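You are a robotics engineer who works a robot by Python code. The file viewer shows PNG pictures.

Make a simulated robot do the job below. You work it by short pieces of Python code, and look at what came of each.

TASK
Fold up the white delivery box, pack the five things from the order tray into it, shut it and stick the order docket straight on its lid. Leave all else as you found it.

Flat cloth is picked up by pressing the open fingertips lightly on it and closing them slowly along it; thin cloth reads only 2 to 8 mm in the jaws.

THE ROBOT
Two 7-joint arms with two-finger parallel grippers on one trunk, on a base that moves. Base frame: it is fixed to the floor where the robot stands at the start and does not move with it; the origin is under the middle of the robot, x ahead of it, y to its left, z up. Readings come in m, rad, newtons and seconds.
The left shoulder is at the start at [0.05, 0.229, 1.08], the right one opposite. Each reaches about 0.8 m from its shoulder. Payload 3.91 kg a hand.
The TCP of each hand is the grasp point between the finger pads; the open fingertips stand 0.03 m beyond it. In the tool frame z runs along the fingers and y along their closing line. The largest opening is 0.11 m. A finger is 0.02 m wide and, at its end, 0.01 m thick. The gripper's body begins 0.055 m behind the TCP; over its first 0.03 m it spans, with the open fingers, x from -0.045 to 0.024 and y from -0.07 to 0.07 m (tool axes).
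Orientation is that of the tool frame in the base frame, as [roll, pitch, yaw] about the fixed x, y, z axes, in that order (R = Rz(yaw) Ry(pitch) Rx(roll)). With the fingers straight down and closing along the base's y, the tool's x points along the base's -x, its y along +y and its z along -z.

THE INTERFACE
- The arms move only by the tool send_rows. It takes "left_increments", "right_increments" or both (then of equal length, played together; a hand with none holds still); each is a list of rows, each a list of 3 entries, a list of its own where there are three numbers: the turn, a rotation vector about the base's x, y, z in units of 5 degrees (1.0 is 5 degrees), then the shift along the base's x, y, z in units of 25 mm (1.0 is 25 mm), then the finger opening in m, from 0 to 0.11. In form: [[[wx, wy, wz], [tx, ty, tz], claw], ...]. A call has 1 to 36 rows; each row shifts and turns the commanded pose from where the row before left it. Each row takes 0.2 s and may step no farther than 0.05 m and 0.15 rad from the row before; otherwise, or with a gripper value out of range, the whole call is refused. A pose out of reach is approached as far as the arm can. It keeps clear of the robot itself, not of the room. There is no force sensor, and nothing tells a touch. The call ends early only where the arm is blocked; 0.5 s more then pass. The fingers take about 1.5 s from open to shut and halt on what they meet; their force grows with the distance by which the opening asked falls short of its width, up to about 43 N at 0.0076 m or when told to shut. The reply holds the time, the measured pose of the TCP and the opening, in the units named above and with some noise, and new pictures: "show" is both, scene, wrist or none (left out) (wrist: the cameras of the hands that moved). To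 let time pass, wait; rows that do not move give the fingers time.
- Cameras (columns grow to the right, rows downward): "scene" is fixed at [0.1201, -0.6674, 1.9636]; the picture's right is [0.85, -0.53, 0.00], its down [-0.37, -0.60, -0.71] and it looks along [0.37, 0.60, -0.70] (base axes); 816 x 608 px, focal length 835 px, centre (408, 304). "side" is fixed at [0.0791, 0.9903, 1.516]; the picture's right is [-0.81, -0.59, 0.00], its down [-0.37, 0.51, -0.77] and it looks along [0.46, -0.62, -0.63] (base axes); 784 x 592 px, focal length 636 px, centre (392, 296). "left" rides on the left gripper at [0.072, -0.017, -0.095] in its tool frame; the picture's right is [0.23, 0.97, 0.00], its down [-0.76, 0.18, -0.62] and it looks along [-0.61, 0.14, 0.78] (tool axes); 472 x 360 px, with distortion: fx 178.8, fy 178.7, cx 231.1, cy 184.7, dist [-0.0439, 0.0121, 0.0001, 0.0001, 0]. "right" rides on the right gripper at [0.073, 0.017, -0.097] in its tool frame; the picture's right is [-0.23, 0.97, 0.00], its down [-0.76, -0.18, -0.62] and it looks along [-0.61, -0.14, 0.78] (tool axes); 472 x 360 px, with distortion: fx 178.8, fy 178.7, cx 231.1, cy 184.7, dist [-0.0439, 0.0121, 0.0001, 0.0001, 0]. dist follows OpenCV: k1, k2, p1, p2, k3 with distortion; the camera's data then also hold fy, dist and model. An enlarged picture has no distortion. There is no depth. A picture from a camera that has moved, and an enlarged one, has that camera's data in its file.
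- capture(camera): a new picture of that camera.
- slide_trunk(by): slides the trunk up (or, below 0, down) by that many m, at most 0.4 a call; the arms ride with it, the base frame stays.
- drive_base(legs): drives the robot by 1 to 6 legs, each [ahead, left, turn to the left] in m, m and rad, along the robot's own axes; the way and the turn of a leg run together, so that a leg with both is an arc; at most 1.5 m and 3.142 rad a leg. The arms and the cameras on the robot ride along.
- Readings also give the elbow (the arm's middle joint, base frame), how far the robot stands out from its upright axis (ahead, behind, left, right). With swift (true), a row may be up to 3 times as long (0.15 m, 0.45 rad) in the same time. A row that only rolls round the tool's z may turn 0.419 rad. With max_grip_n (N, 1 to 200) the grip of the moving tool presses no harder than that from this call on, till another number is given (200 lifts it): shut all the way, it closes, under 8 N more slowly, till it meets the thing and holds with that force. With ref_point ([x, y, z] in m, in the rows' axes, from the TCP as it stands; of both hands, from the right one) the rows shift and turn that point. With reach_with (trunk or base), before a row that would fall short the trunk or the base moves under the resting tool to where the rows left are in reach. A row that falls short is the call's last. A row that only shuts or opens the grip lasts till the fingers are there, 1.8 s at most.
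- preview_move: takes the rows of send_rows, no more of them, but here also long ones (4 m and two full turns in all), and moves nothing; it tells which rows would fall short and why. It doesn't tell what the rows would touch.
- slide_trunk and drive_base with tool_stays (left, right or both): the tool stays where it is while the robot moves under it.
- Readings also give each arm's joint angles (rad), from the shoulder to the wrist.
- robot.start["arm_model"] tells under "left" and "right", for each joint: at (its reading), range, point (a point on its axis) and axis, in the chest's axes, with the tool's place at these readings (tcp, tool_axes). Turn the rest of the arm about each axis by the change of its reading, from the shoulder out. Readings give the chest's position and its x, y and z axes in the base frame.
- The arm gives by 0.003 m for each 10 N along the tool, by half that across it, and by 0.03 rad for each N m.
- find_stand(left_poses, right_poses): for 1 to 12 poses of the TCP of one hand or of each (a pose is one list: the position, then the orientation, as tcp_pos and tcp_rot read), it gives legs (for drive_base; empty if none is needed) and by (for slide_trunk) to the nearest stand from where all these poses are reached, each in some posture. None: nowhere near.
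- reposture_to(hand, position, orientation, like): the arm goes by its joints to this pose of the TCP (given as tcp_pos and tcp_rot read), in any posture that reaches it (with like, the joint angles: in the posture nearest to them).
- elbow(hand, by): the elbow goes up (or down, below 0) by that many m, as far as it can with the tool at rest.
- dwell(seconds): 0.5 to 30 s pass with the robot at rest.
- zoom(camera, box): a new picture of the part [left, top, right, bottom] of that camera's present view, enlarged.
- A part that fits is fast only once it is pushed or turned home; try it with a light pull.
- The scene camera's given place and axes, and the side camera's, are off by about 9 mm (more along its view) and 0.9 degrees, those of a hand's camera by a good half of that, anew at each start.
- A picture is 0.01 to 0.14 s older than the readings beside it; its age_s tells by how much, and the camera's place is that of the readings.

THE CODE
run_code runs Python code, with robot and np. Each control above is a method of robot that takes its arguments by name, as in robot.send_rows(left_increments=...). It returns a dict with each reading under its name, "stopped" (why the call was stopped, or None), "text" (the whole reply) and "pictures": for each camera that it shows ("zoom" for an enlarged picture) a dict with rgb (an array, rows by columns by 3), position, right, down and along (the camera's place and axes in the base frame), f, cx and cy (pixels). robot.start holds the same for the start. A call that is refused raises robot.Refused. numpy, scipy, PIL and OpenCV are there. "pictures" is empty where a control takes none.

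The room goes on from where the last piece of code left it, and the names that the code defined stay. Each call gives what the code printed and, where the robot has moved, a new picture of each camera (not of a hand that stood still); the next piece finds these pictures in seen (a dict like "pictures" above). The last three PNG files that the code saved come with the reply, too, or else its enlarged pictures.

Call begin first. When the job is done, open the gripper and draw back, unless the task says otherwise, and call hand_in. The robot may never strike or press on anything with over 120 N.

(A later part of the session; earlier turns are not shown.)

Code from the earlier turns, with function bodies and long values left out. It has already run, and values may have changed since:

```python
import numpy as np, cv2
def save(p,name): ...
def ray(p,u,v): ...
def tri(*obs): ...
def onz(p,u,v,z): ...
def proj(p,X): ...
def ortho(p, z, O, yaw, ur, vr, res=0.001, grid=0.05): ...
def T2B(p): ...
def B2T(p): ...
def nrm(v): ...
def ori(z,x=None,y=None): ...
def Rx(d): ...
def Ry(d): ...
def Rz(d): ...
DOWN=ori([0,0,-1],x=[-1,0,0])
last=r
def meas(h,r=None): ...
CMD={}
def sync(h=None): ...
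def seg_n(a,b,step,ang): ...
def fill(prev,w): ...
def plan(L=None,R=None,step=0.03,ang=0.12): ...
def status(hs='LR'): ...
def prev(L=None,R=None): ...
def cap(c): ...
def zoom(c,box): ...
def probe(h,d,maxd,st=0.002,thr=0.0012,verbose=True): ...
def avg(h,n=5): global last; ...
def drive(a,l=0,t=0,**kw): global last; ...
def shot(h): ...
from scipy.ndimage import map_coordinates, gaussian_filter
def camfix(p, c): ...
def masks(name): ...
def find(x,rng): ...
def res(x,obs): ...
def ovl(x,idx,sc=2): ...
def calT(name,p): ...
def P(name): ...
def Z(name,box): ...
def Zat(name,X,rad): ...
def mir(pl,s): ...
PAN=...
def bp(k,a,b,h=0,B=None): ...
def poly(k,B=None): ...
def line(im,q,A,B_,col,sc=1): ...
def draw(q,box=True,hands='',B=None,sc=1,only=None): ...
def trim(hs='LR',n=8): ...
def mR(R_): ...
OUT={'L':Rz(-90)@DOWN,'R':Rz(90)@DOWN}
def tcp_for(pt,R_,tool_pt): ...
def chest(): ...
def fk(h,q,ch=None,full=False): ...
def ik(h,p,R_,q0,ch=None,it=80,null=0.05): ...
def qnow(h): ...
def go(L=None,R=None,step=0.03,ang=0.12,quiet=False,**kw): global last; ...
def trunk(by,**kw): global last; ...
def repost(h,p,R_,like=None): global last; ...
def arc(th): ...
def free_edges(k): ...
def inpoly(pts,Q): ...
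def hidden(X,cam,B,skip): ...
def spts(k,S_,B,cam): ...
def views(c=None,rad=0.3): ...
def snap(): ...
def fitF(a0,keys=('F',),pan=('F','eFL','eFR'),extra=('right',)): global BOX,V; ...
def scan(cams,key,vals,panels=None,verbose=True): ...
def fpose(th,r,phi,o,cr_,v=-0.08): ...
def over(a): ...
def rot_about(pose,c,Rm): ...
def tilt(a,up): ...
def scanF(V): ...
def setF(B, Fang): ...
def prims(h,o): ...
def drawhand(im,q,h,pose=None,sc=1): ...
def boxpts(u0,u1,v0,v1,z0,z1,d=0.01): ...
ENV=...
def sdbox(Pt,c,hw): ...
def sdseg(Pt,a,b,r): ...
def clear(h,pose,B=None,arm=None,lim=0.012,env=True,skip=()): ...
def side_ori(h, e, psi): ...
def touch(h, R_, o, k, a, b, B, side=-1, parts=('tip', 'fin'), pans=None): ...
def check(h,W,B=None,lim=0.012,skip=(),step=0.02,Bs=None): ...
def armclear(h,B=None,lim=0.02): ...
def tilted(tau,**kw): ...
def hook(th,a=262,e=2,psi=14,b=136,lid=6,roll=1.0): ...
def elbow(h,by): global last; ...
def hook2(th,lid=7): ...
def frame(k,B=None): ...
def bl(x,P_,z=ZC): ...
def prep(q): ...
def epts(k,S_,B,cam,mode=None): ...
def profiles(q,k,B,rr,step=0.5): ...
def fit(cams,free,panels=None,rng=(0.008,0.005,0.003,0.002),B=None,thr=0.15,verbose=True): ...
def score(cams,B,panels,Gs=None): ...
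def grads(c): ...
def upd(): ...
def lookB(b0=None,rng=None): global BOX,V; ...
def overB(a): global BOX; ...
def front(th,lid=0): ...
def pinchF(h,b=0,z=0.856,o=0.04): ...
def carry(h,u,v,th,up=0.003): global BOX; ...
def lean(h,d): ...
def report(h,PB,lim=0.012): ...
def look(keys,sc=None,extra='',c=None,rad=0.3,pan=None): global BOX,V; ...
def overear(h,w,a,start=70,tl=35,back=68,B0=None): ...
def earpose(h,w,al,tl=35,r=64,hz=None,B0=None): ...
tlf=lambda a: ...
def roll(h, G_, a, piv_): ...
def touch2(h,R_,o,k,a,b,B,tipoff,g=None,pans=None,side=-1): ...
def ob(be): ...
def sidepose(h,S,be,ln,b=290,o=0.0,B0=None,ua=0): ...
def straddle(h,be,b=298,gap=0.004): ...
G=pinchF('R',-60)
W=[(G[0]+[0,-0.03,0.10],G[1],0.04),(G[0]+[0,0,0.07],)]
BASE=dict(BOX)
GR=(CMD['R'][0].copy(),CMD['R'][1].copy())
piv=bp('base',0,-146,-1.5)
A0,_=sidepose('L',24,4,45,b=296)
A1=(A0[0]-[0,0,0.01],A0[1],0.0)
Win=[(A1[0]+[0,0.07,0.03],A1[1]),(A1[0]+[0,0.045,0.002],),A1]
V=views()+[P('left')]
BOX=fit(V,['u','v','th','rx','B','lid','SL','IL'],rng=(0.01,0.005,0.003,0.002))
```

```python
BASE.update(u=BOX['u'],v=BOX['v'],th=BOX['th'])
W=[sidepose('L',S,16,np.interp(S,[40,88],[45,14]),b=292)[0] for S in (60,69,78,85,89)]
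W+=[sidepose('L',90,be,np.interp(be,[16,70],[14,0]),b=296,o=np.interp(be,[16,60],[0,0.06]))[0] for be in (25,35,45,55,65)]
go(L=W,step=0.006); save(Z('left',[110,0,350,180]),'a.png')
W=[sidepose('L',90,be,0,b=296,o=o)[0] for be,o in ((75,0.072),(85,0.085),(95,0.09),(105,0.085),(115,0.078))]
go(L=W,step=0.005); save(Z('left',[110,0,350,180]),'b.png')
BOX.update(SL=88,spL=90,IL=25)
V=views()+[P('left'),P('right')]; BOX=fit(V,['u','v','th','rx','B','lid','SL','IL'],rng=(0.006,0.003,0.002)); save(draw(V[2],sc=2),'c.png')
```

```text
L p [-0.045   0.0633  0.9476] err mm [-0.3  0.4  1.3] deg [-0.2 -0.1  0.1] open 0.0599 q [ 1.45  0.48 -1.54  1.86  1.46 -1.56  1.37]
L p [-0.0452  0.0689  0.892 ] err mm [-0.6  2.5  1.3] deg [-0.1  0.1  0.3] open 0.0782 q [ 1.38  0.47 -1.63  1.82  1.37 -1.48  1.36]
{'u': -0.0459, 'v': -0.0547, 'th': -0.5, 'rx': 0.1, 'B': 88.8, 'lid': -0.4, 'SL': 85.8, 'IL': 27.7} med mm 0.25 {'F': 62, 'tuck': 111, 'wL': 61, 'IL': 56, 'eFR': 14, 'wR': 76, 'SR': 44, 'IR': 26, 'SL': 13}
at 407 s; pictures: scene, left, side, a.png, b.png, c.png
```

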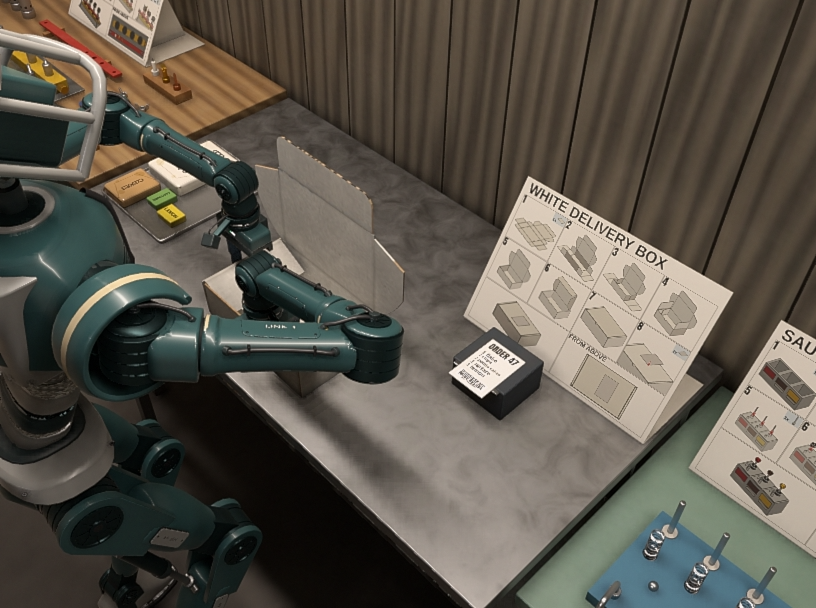

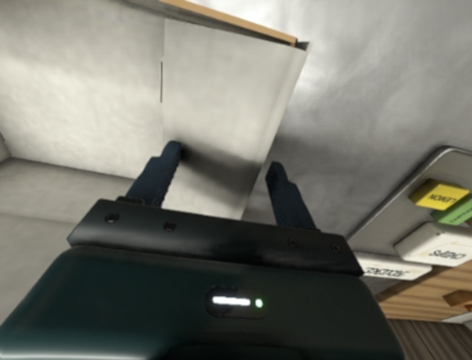

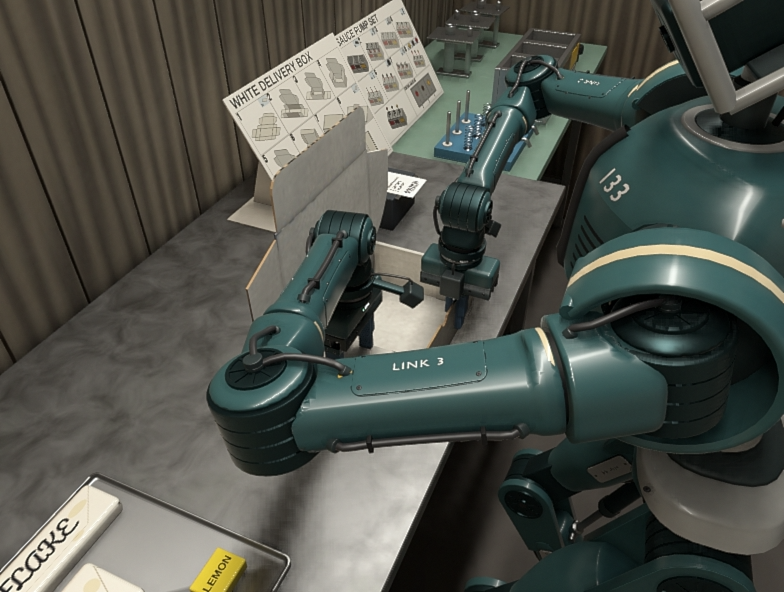

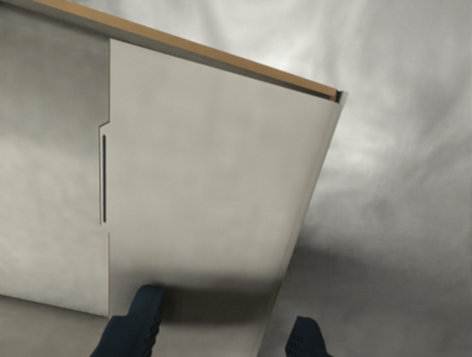

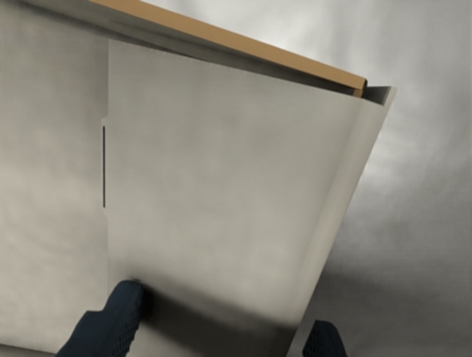

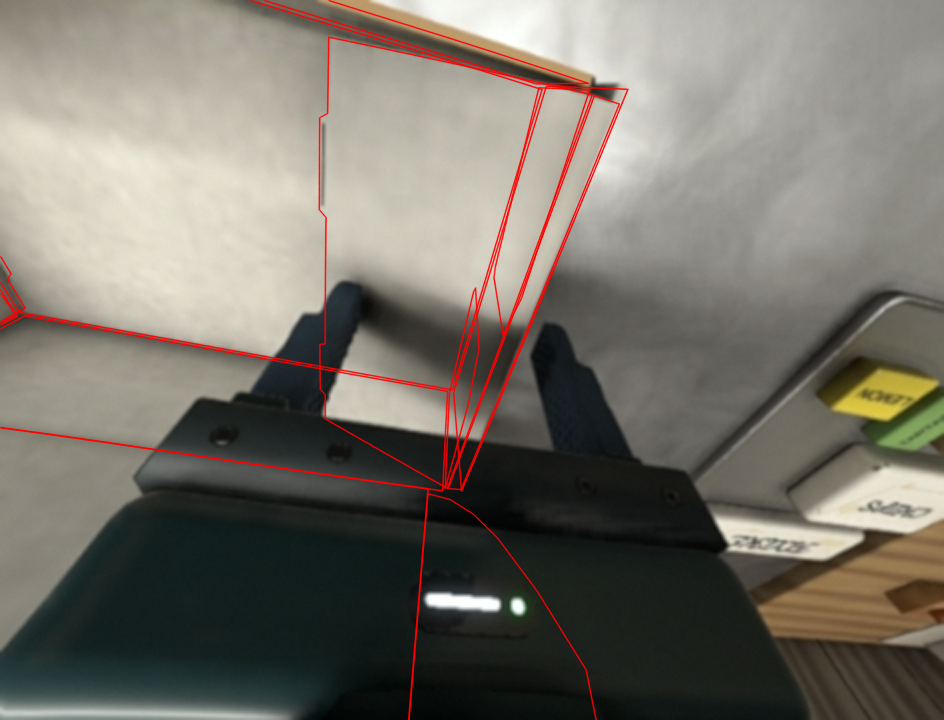

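```python
BASE.update(u=BOX['u'],v=BOX['v'],th=BOX['th'])
W=[straddle('L',be,gap=g) for be,g in ((123,0.009),(132,0.007),(141,0.005),(149,0.004),(156,0.003),(161,0.003))]
go(L=W,step=0.004)
pL=CMD['L'][0].copy(); vc=bp('base',0,141)[1]; print(pL,vc,CMD['L'][2]); o0=CMD['L'][2]
for f,dz in ((0.25,0.0),(0.5,0.001),(0.75,0.002),(1.0,0.003)):
    go(L=[([pL[0],pL[1]+(vc-pL[1])*f,pL[2]+dz],None,o0+(0.010-o0)*f)],step=0.003,max_grip_n=25)
go(L=[(None,None,0.0)]); go(L=[(None,)]*3)
save(Z('left',[110,0,350,180]),'b.png')
```

```text
L p [-0.0448  0.079   0.8544] err mm [-0.1  1.9 -0.3] deg [ 0.1 -0.3  0.1] open 0.0356 q [ 1.31  0.48 -1.67  1.8   1.3  -1.42  1.34]
[-0.0448  0.0771  0.8547] 0.08569125729855348 0.03544453644892441
L p [-0.0444  0.0798  0.855 ] err mm [0.4 0.5 0.3] deg [-0.3 -0.1  0.1] open 0.0299 q [ 1.31  0.49 -1.66  1.8   1.3  -1.41  1.33]
L p [-0.0456  0.0817  0.8553] err mm [-0.8  0.3 -0.4] deg [-0.7  0.2  0.3] open 0.0253 q [ 1.31  0.5  -1.66  1.81  1.31 -1.41  1.33]
L p [-0.045   0.0834  0.8567] err mm [-0.2 -0.1 -0. ] deg [-1.   0.1  0.1] open 0.0220 q [ 1.31  0.51 -1.66  1.82  1.31 -1.4   1.32]
L p [-0.0459  0.0846  0.8574] err mm [-1.1 -1.1 -0.3] deg [-1.4  0.2  0.2] open 0.0185 q [ 1.31  0.52 -1.66  1.82  1.31 -1.4   1.32]
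L p [-0.0448  0.0859  0.8561] err mm [-0.   0.2 -1.6] deg [-1.1  0.3  0.4] open 0.0157 q [ 1.31  0.52 -1.66  1.82  1.31 -1.41  1.32]
L p [-0.0459  0.0874  0.8574] err mm [-1.1  1.7 -0.3] deg [-0.3  0.3  0.1] open 0.0096 q [ 1.32  0.52 -1.66  1.82  1.31 -1.42  1.32]
at 415 s; pictures: scene, left, side, b.png
```

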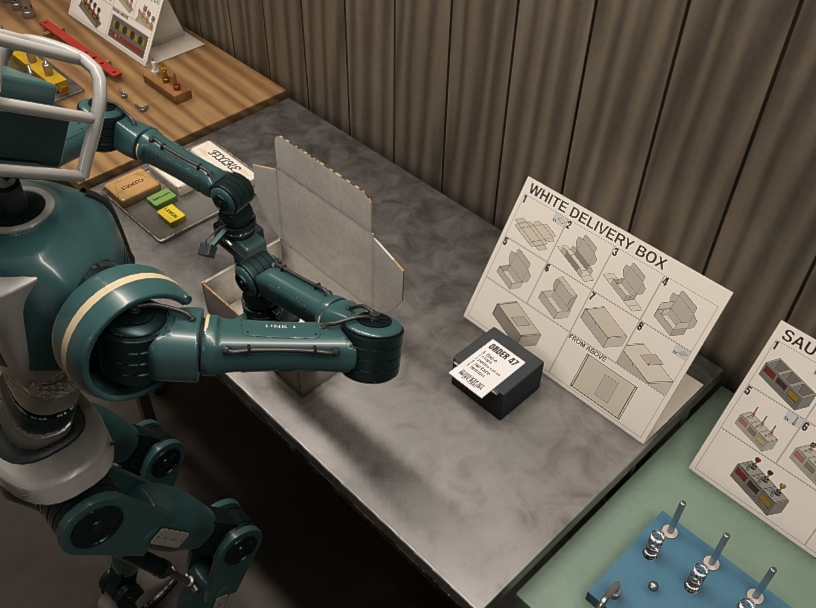

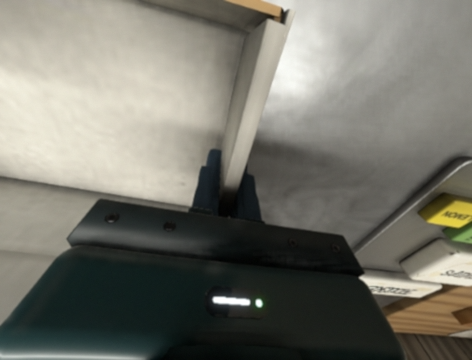

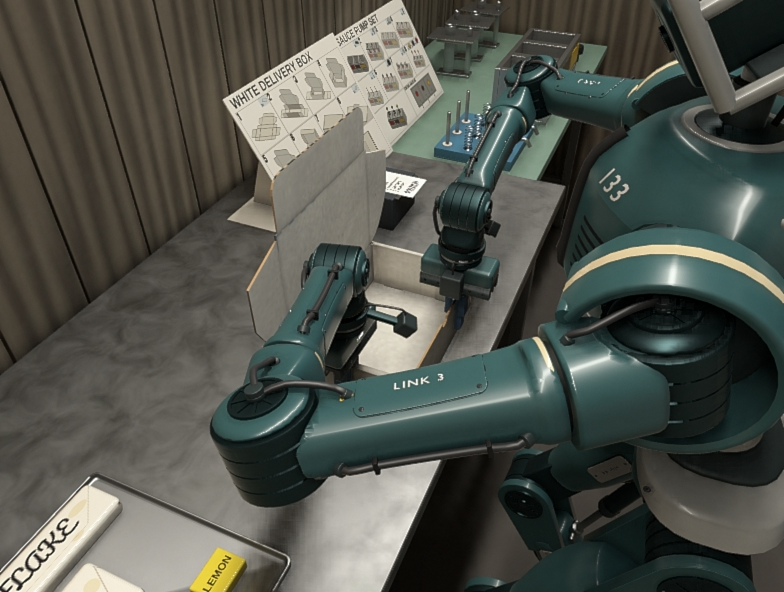

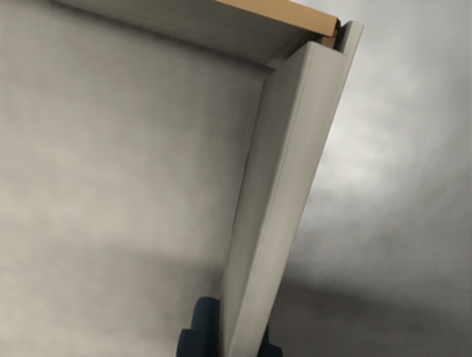

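```python
go(L=[(CMD['L'][0]+[0,0.001,-0.0045],)],step=0.001)
go(L=[(CMD['L'][0]+[0,0,0.003],None,0.013),(None,None,0.02),(None,None,0.04)],step=0.002,max_grip_n=200)
go(L=[(CMD['L'][0]+[0,0,0.08],),([-0.08,0.25,1.0],Rz(-45)@DOWN,0.11),([0.0,0.42,1.0],OUT['L'],0.11)])
go(R=[(None,None,0.04)],max_grip_n=200)
go(R=[(CMD['R'][0]+[0,0,0.09],),([-0.17,-0.42,1.02],Rz(45)@DOWN,0.04)])
BOX.update(SL=90,spL=90,IL=90,eFL=90,eBL=90,eFR=90,eBR=90)
V=views()+[P('left'),P('right')]; BOX=fit(V,['u','v','th','B','lid','F','SL','SR'])
save(Zat('scene',bp('base',0,137,35),0.075),'a.png'); save(Zat('side',bp('base',0,0,40),0.15),'b.png')
TR={'s':Zat('scene',[0.05,0.46,0.81],0.14),'l':P('left')}; save(cv2.resize(TR['l']['rgb'],None,fx=2,fy=2,interpolation=cv2.INTER_CUBIC),'c.png')
```

```text
L p [-0.0443  0.087   0.8566] err mm [0.5 0.3 3.4] deg [0.1 0.2 0.2] open 0.0087 q [ 1.31  0.51 -1.66  1.81  1.3  -1.42  1.32]
L p [-0.0449  0.0891  0.8557] err mm [-0.1  2.5 -0.5] deg [ 0.1 -0.   0.2] open 0.0401 q [ 1.31  0.52 -1.66  1.82  1.3  -1.42  1.32]
L p [0.0002 0.4218 0.9994] err mm [ 0.2  1.8 -0.6] deg [-0.1  0.1  0.2] open 0.1098 q [ 1.49  1.23 -1.42  1.63  1.55 -1.65 -1.17]
R p [-0.1377 -0.1132  0.8556] err mm [-0.5  1.3 -0.4] deg [ 0.2 -0.  -0.1] open 0.0394 q [ 1.36  0.69 -1.84  2.19  1.2  -1.35  0.  ]
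R p [-0.1691 -0.4202  1.0217] err mm [ 0.9 -0.2  1.7] deg [-0.1  0.  -0.2] open 0.0394 q [ 1.64  1.78 -1.49  2.23  1.65 -1.7  -0.33]
{'u': -0.0471, 'v': -0.0531, 'th': -0.1, 'B': 88.7, 'lid': -0.4, 'F': 91.1, 'SL': 89.1, 'SR': 89.2} med mm 0.26 {'F': 109, 'tuck': 112, 'wL': 94, 'SL': 60, 'IL': 34, 'eFR': 18, 'wR': 78, 'SR': 60, 'IR': 38, 'eBL': 18, 'eFL': 22, 'eBR': 3}
at 426 s; pictures: scene, right, left, side, a.png, b.png, c.png
```

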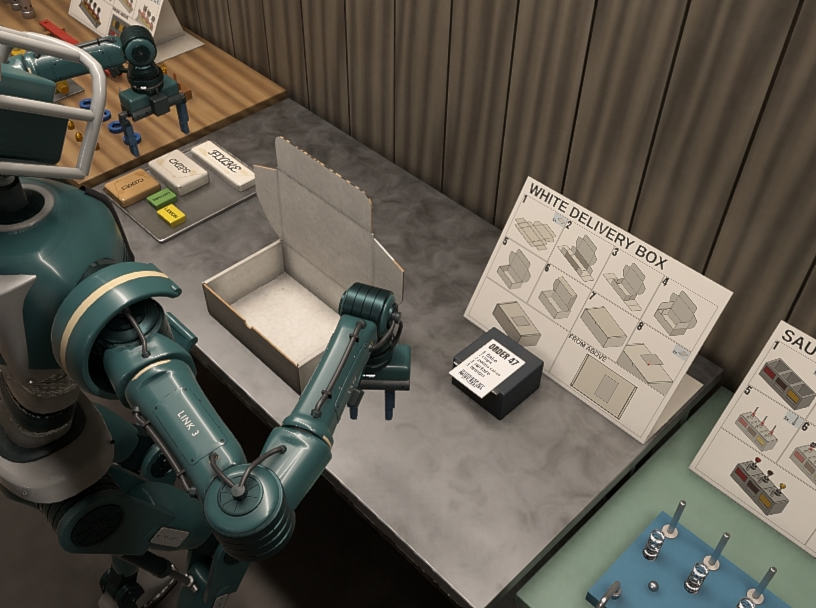

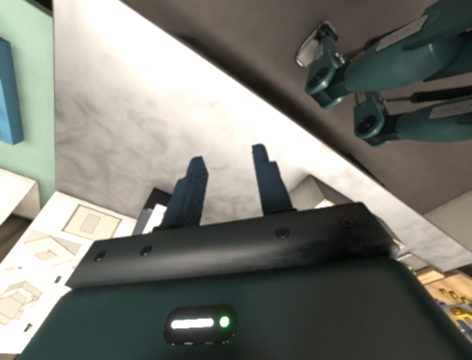

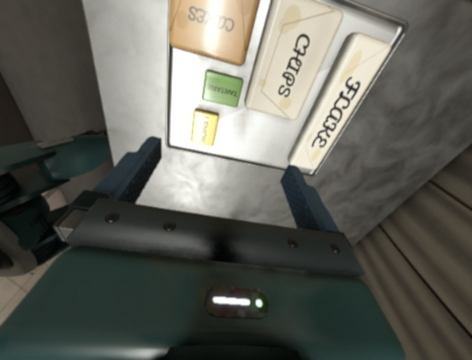

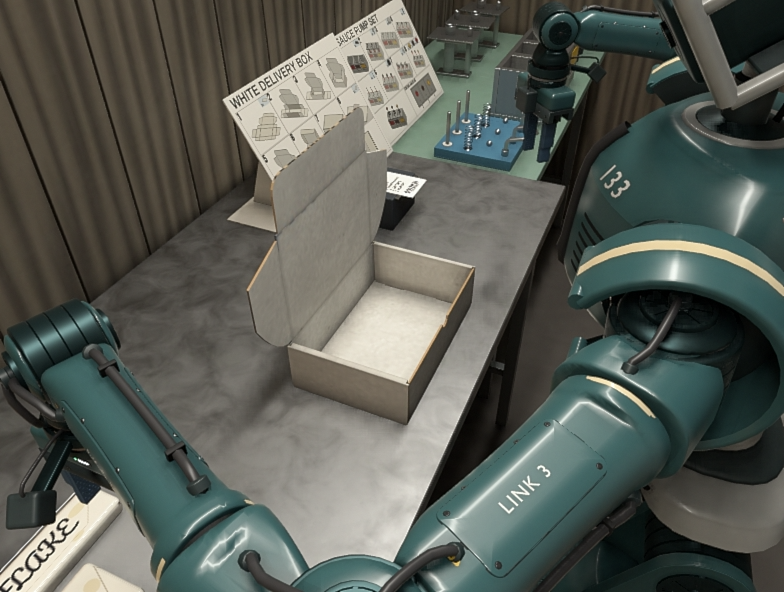

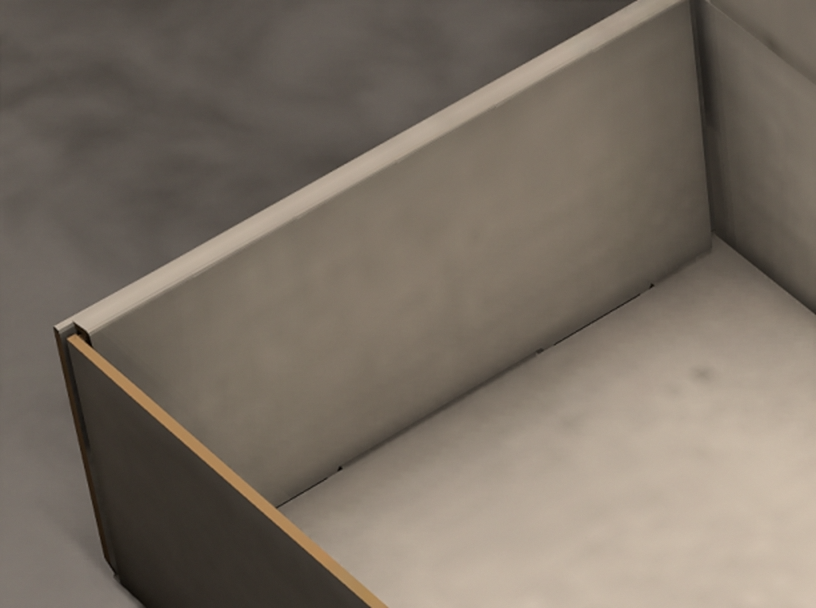

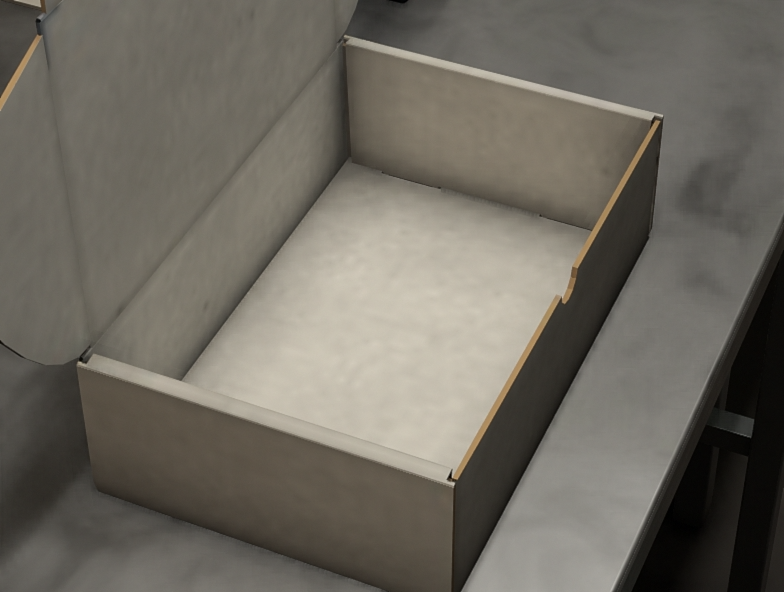

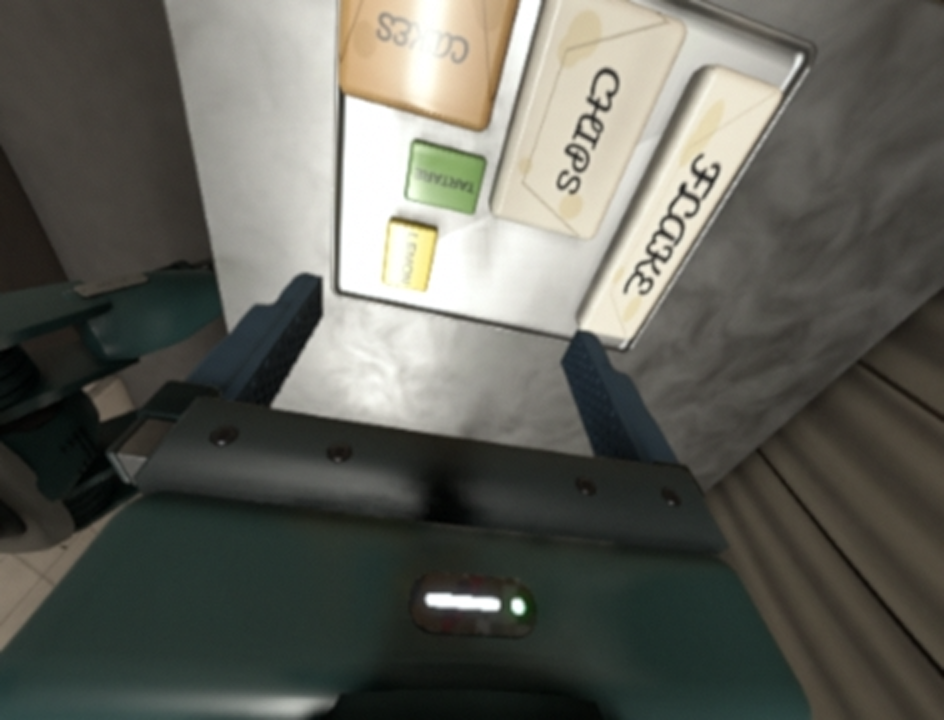

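```python
def orthoT(q,z,ur,vr,res=0.0005,grid=0.02):
    return ortho(q,z,(0,0),0.0,ur,vr,res,grid)
go(L=[([0.05,0.40,0.96],OUT['L'],0.11)]); TR['l2']=Z('left',[90,0,430,200]); 
go(L=[([0.0,0.36,1.0],OUT['L'],0.11)],quiet=True); TR['l3']=Z('left',[110,0,430,200]); TR['s']=Zat('scene',[0.05,0.46,0.81],0.14)
guess={'flake':(0.17,0.455,0.018,0.07),'chips':(0.08,0.48,0.028,0.05),'cakes':(-0.03,0.52,0.04,0.025),'tartare':(-0.005,0.44,0.02,0.012),'lemon':(-0.02,0.38,0.012,0.02)}
for n,(u,v,du,dv) in guess.items():
    best=[]
    for z in np.arange(0.808,0.85,0.001):
        a,b=[orthoT(TR[k],z,(u-du,u+du),(v-dv,v+dv),grid=0).astype(float).mean(2) for k in('s','l2')]
        a=gaussian_filter(a,1)-gaussian_filter(a,6); b=gaussian_filter(b,1)-gaussian_filter(b,6)
        m=cv2.matchTemplate(a.astype(np.float32),b[3:-3,3:-3].astype(np.float32),cv2.TM_CCOEFF_NORMED); best.append((round(float(m[1:-1,1:-1].max()),2),round(z,3)))
    print(n,sorted(best)[-4:])
save(np.hstack([orthoT(TR[k],0.825,(-0.11,0.22),(0.31,0.60)) for k in('s','l2','l3')]),'a.png'); save(TR['s'],'b.png')
```

```text
L p [0.0521 0.4026 0.9599] err mm [ 2.1  2.6 -0.1] deg [-0.1  0.2  0.2] open 0.1098 q [ 1.43  1.05 -1.44  1.43  1.5  -1.57 -1.2 ]
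flake [(0.55, np.float64(0.833)), (0.9, np.float64(0.832)), (0.93, np.float64(0.83)), (0.94, np.float64(0.831))]
chips [(0.56, np.float64(0.841)), (0.58, np.float64(0.838)), (0.77, np.float64(0.84)), (0.78, np.float64(0.839))]
cakes [(0.04, np.float64(0.84)), (0.04, np.float64(0.841)), (0.04, np.float64(0.842)), (0.04, np.float64(0.849))]
tartare [(0.54, np.float64(0.821)), (0.54, np.float64(0.822)), (0.56, np.float64(0.824)), (0.59, np.float64(0.823))]
lemon [(0.54, np.float64(0.82)), (0.56, np.float64(0.824)), (0.73, np.float64(0.822)), (0.74, np.float64(0.823))]
at 428 s; pictures: scene, left, side, a.png, b.png
```

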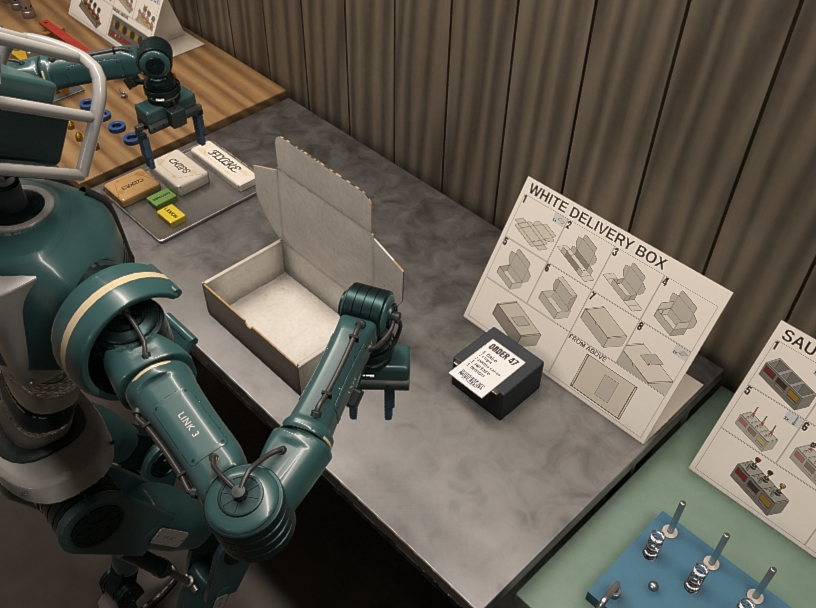

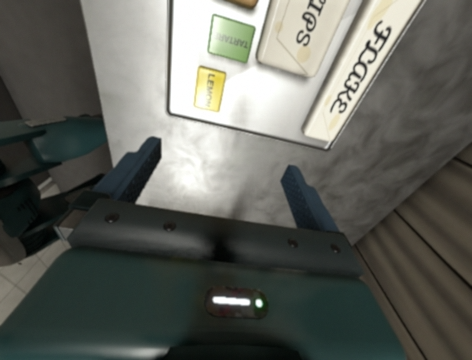

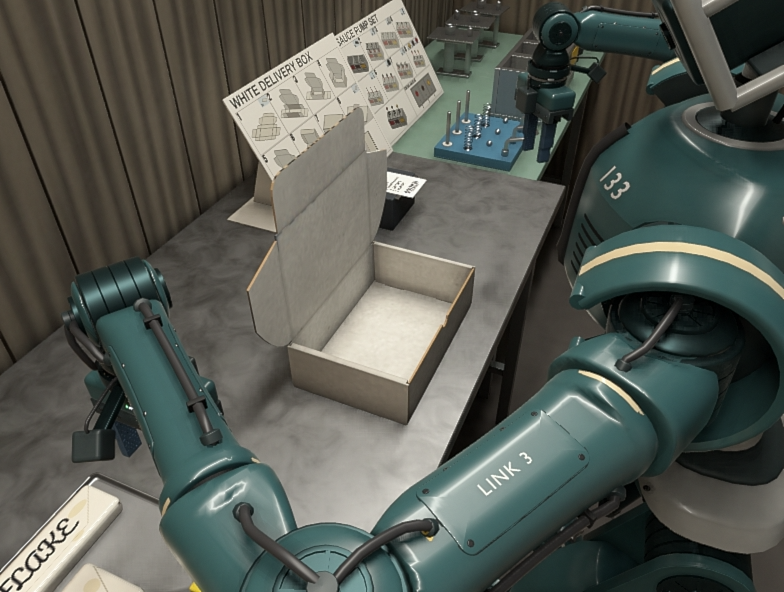

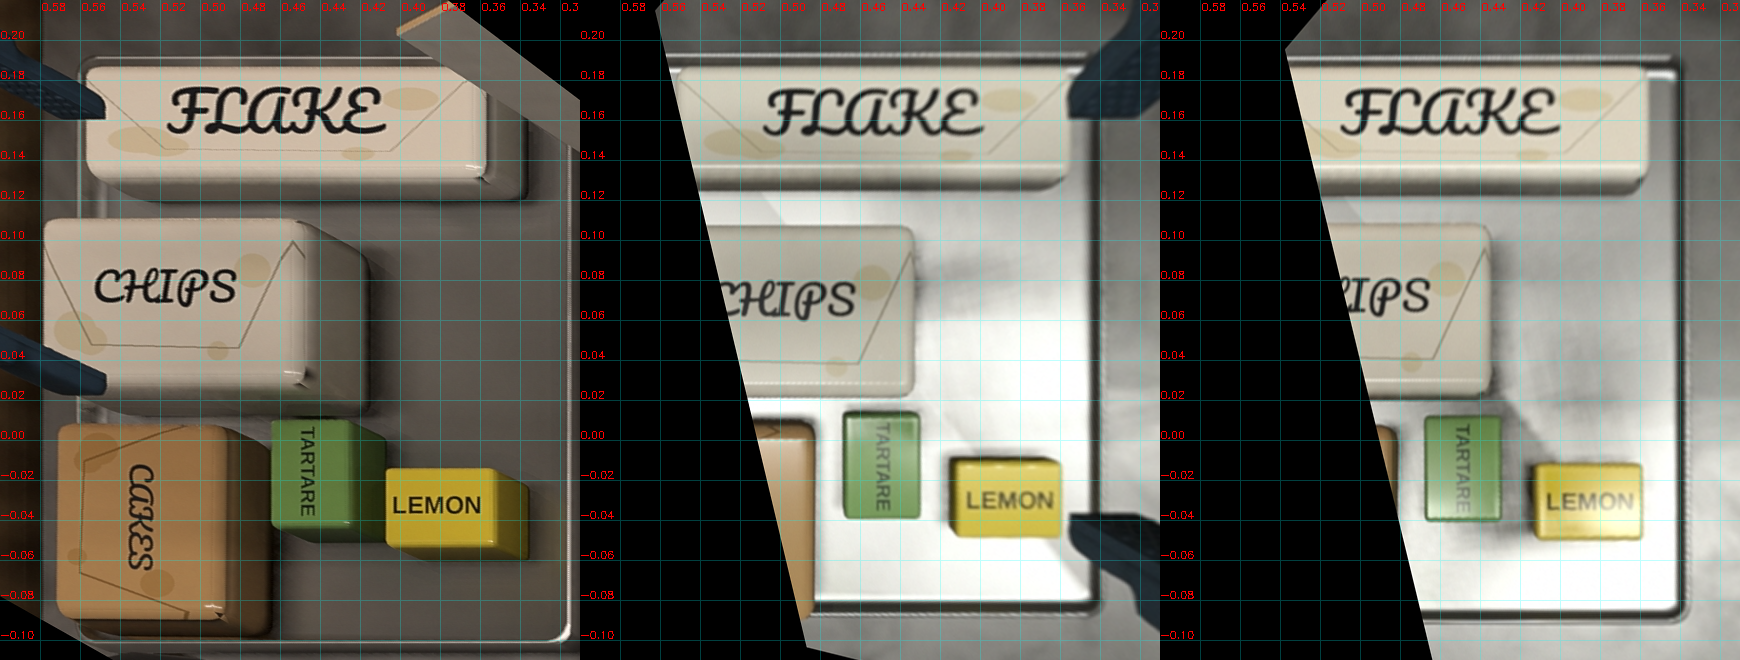

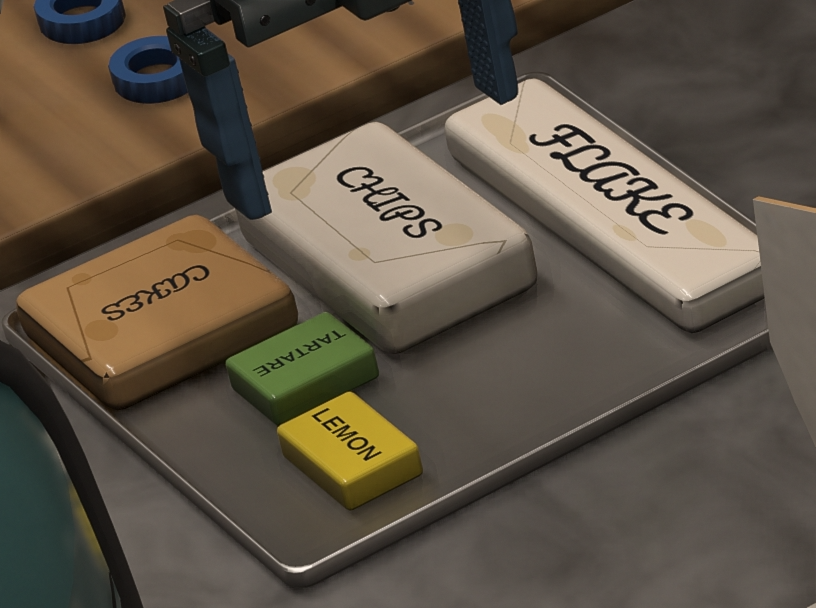

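```python
import inspect
status()
print(BOX)
print(ENV.keys() if isinstance(ENV,dict) else type(ENV))
a=P('scene'); b=P('side'); c=P('left')
print(a.keys())
save(a['rgb'],'a.png'); save(b['rgb'],'b.png'); save(c['rgb'],'c.png')
```

```text
L p [0.0013 0.3626 0.9992] err mm [ 1.3  2.6 -0.8] deg [-0.2 -0.1  0.2] open 0.1098 q [ 1.52  1.15 -1.44  1.74  1.56 -1.65 -0.99]
R p [-0.1694 -0.4193  1.0201] err mm [0.6 0.7 0.1] deg [-0.1 -0.1 -0.1] open 0.0394 q [ 1.64  1.78 -1.48  2.23  1.65 -1.7  -0.33]
{'u': np.float64(-0.04714797114484099), 'v': np.float64(-0.053083772623724254), 'th': np.float64(-0.07084141584571951), 'z': np.float64(0.8006007117927726), 'rx': np.float64(0.08315368314111257), 'ry': 0.0, 'F': np.float64(91.11832833017998), 'B': np.float64(88.74221126018601), 'lid': np.float64(-0.44852471359176366), 'tuck': np.float64(0.8115524934605467), 'eBL': 90, 'eFL': 90, 'wL': np.float64(1.1210491883348226), 'SL': np.float64(89.13672696950007), 'spL': 90, 'IL': 90, 'eBR': 90, 'eFR': 90, 'wR': np.float64(0.6758963025125143), 'SR': np.float64(89.16618185244215), 'spR': 90, 'IR': np.float64(91.2496511643425), 'ho': 1.2}
dict_keys(['tray', 'items', 'printer'])
dict_keys(['position', 'right', 'down', 'along', 'f', 'cx', 'cy', 'age_s', 'rgb', 'name'])
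at 428 s; pictures: a.png, b.png, c.png
```

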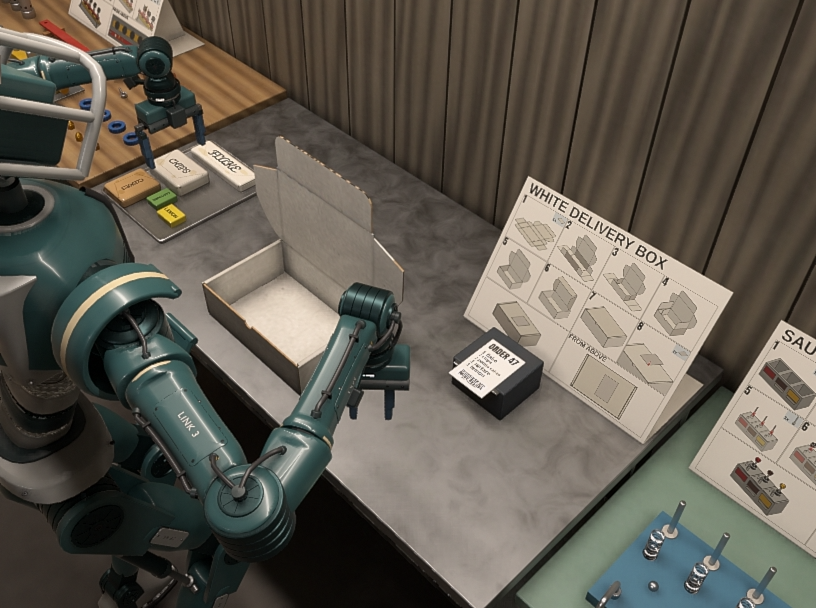

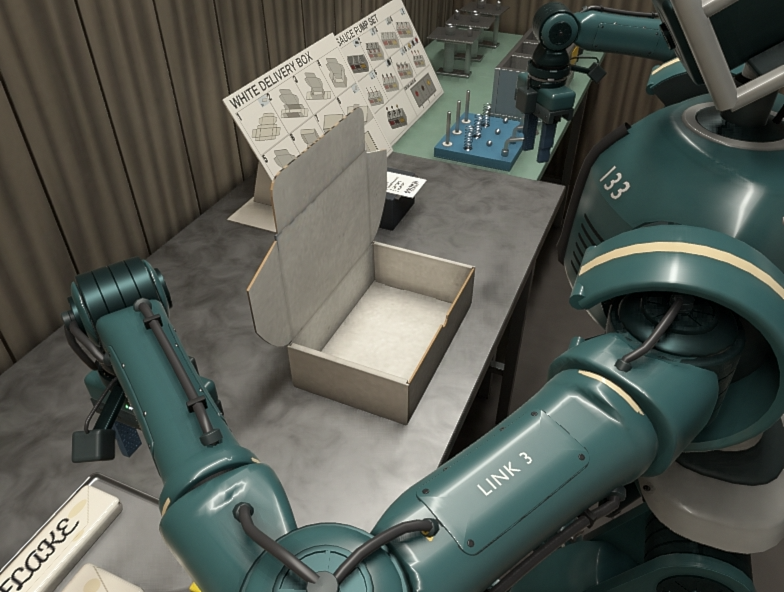

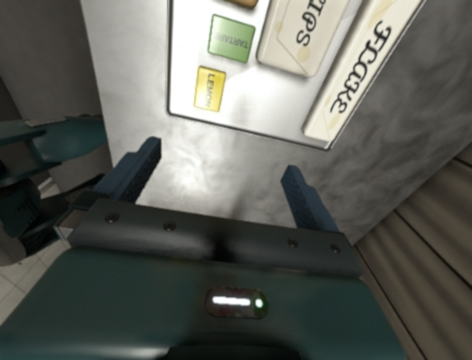

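```python
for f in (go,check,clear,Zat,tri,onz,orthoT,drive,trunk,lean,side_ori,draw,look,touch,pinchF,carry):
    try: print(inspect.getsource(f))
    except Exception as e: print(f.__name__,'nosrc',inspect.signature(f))
print(DOWN, OUT['L'], OUT['R'])
for k,v in ENV.items(): print(k, np.array(v).shape, np.array(v).min(0), np.array(v).max(0))
print(type(TR), TR.keys() if isinstance(TR,dict) else len(TR))
print(PAN.keys() if isinstance(PAN,dict) else PAN)
za=Zat('scene',np.array([0.05,0.46,0.82]),0.19); save(za['rgb'],'a.png')
zb=Zat('left',np.array([0.05,0.46,0.82]),0.19); save(zb['rgb'],'b.png')
```

```text
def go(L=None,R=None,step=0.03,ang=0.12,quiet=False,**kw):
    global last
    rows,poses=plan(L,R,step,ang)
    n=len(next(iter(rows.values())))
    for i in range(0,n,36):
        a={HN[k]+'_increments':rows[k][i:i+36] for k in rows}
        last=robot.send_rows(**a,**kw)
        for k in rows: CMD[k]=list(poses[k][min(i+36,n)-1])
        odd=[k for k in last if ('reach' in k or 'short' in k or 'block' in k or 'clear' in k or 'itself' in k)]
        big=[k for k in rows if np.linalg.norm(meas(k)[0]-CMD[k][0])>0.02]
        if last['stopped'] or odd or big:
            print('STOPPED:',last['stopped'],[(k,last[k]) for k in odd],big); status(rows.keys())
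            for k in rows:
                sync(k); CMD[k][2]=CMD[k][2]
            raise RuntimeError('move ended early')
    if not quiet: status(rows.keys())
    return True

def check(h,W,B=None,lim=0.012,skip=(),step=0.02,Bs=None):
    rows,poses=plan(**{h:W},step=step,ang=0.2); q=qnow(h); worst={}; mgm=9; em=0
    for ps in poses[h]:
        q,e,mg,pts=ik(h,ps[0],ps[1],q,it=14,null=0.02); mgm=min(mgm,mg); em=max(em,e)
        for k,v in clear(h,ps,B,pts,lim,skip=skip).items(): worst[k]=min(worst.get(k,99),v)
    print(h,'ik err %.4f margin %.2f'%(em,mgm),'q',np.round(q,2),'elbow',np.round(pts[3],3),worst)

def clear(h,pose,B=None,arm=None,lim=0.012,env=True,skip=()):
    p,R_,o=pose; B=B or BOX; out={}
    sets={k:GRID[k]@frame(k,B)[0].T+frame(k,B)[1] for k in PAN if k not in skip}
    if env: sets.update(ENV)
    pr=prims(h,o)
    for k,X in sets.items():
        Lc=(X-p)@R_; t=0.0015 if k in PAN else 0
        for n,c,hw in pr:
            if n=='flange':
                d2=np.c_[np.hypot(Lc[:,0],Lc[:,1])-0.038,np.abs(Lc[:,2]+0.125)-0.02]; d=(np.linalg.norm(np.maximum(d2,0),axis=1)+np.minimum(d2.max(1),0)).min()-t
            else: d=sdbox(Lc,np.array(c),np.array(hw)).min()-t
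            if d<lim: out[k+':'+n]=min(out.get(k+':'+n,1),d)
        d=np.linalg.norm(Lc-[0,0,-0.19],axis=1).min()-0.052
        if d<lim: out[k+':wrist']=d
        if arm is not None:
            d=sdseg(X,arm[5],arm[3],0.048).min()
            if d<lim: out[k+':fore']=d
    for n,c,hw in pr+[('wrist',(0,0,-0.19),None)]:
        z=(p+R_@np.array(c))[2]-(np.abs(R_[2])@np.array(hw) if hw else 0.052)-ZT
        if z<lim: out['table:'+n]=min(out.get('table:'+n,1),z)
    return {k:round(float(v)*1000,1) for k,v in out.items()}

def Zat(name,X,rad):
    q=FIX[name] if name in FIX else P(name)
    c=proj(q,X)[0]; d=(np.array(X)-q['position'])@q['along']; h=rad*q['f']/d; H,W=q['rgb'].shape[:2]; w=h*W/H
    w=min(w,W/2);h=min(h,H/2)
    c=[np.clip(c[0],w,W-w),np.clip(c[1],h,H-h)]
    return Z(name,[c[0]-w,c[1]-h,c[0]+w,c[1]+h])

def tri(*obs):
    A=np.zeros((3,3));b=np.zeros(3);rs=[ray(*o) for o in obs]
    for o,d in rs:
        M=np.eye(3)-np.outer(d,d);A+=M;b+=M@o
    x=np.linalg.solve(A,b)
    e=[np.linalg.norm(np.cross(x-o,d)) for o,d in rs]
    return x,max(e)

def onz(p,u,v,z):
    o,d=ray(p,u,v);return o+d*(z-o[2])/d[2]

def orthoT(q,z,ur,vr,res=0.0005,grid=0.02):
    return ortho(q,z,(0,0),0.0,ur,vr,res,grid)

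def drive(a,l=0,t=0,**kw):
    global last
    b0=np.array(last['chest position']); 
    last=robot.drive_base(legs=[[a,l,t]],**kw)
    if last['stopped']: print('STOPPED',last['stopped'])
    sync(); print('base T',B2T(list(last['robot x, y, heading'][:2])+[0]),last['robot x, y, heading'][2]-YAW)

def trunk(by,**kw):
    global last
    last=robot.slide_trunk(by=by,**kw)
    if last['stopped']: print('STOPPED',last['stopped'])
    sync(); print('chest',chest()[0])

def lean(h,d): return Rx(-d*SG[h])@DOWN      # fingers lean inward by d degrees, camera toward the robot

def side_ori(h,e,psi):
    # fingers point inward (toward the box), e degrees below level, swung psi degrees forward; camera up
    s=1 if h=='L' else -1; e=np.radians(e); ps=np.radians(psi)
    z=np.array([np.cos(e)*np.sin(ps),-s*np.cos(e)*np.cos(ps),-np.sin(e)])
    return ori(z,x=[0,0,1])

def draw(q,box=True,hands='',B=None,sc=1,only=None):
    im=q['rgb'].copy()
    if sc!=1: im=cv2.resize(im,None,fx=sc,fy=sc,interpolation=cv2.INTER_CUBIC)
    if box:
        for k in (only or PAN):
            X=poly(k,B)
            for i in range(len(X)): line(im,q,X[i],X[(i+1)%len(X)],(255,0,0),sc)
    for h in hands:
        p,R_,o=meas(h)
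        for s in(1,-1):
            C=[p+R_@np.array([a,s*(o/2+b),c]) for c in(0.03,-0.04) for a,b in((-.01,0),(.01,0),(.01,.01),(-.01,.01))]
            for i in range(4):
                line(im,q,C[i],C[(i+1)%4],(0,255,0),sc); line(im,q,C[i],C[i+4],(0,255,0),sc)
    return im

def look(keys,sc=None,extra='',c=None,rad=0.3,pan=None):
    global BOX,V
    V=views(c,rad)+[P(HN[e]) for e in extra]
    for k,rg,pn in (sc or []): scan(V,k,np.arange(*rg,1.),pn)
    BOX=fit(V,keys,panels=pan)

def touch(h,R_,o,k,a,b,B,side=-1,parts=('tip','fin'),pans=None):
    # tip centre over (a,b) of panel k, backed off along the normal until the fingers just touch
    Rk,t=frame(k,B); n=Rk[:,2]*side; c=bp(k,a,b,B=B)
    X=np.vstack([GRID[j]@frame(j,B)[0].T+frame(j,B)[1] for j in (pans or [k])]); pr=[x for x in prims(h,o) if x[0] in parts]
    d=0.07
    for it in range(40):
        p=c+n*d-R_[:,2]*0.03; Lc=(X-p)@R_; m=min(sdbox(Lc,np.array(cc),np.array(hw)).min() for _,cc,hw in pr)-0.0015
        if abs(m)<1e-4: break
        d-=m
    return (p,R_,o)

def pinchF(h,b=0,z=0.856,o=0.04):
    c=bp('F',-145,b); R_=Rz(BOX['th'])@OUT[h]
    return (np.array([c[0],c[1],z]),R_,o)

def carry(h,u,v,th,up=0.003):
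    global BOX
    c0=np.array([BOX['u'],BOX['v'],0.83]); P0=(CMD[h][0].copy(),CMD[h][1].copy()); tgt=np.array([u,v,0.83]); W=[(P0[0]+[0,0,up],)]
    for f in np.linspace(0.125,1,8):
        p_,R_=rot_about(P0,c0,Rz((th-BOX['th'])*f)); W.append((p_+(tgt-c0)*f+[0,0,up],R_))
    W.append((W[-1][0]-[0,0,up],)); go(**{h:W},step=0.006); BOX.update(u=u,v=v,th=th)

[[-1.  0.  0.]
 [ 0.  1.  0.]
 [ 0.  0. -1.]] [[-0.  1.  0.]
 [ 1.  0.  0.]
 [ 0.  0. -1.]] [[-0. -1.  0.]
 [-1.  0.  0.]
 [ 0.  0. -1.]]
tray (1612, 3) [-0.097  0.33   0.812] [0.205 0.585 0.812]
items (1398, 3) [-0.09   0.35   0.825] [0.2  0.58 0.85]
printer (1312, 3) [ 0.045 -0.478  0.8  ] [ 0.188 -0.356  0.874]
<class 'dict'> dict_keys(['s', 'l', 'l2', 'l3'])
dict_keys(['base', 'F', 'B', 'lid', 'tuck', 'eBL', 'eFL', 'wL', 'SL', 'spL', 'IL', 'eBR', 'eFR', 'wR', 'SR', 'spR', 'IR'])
at 428 s; pictures: a.png, b.png
```

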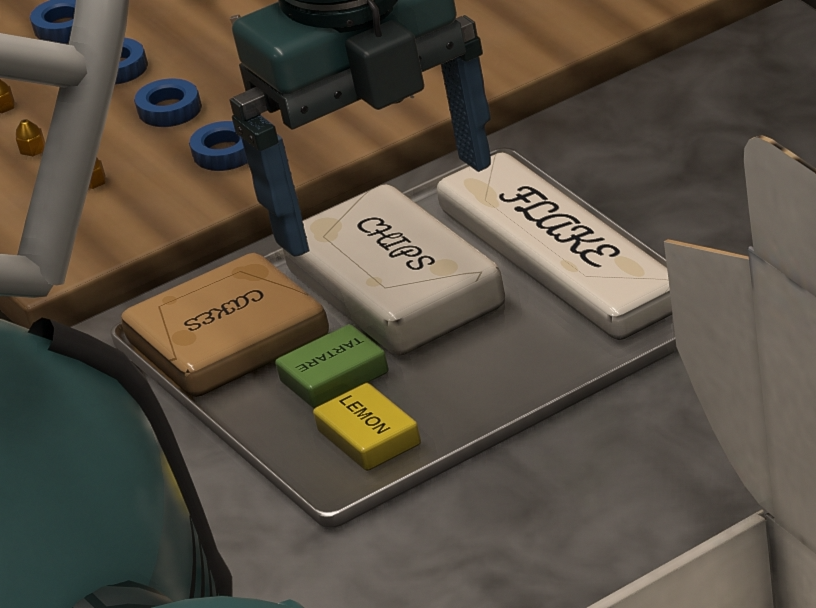

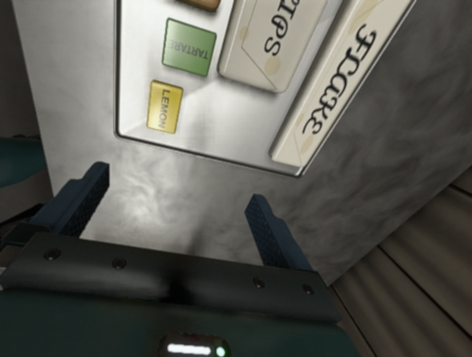

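```python
print(chest())
print({k:last[k] for k in last if k not in('pictures','text')})
```

```text
(array([-0.4529,  0.0045,  1.1719]), array([[ 1.    , -0.0045,  0.0001],
       [ 0.0045,  1.    ,  0.0001],
       [-0.0001, -0.0001,  1.    ]]))
{'stopped': None, 'time': 428.2, 'left_tcp_pos': [0.4812, 0.7964, 0.9992], 'left_tcp_rot': [3.14, 0.003, 1.791], 'left_opening': 0.1098, 'left_joint angles': [1.517, 1.15, -1.445, 1.735, 1.562, -1.648, -0.991], 'left_elbow': [0.1922, 0.8808, 1.165], 'right_tcp_pos': [0.4828, -0.0039, 1.0201], 'right_tcp_rot': [-3.139, -0.001, -2.141], 'right_opening': 0.0394, 'right_joint angles': [1.637, 1.782, -1.484, 2.229, 1.651, -1.698, -0.328], 'right_elbow': [0.2366, -0.1726, 1.1707], "left joints allow a turn about the tool's z of": [1.92, -4.014], 'trunk travel left (down, up)': [-0.395, 0.108], 'robot x, y, heading': [0.1157, 0.3488, 0.219], 'stands out': [0.526, 0.295, 0.567, 0.596], 'chest position': [0.1147, 0.3489, 1.1719], 'chest axes': [[0.9756, 0.2197, -0.0001], [-0.2197, 0.9756, -0.0001], [0.0001, 0.0001, 1.0]]}
at 428 s; pictures: none, as the robot has not moved
```

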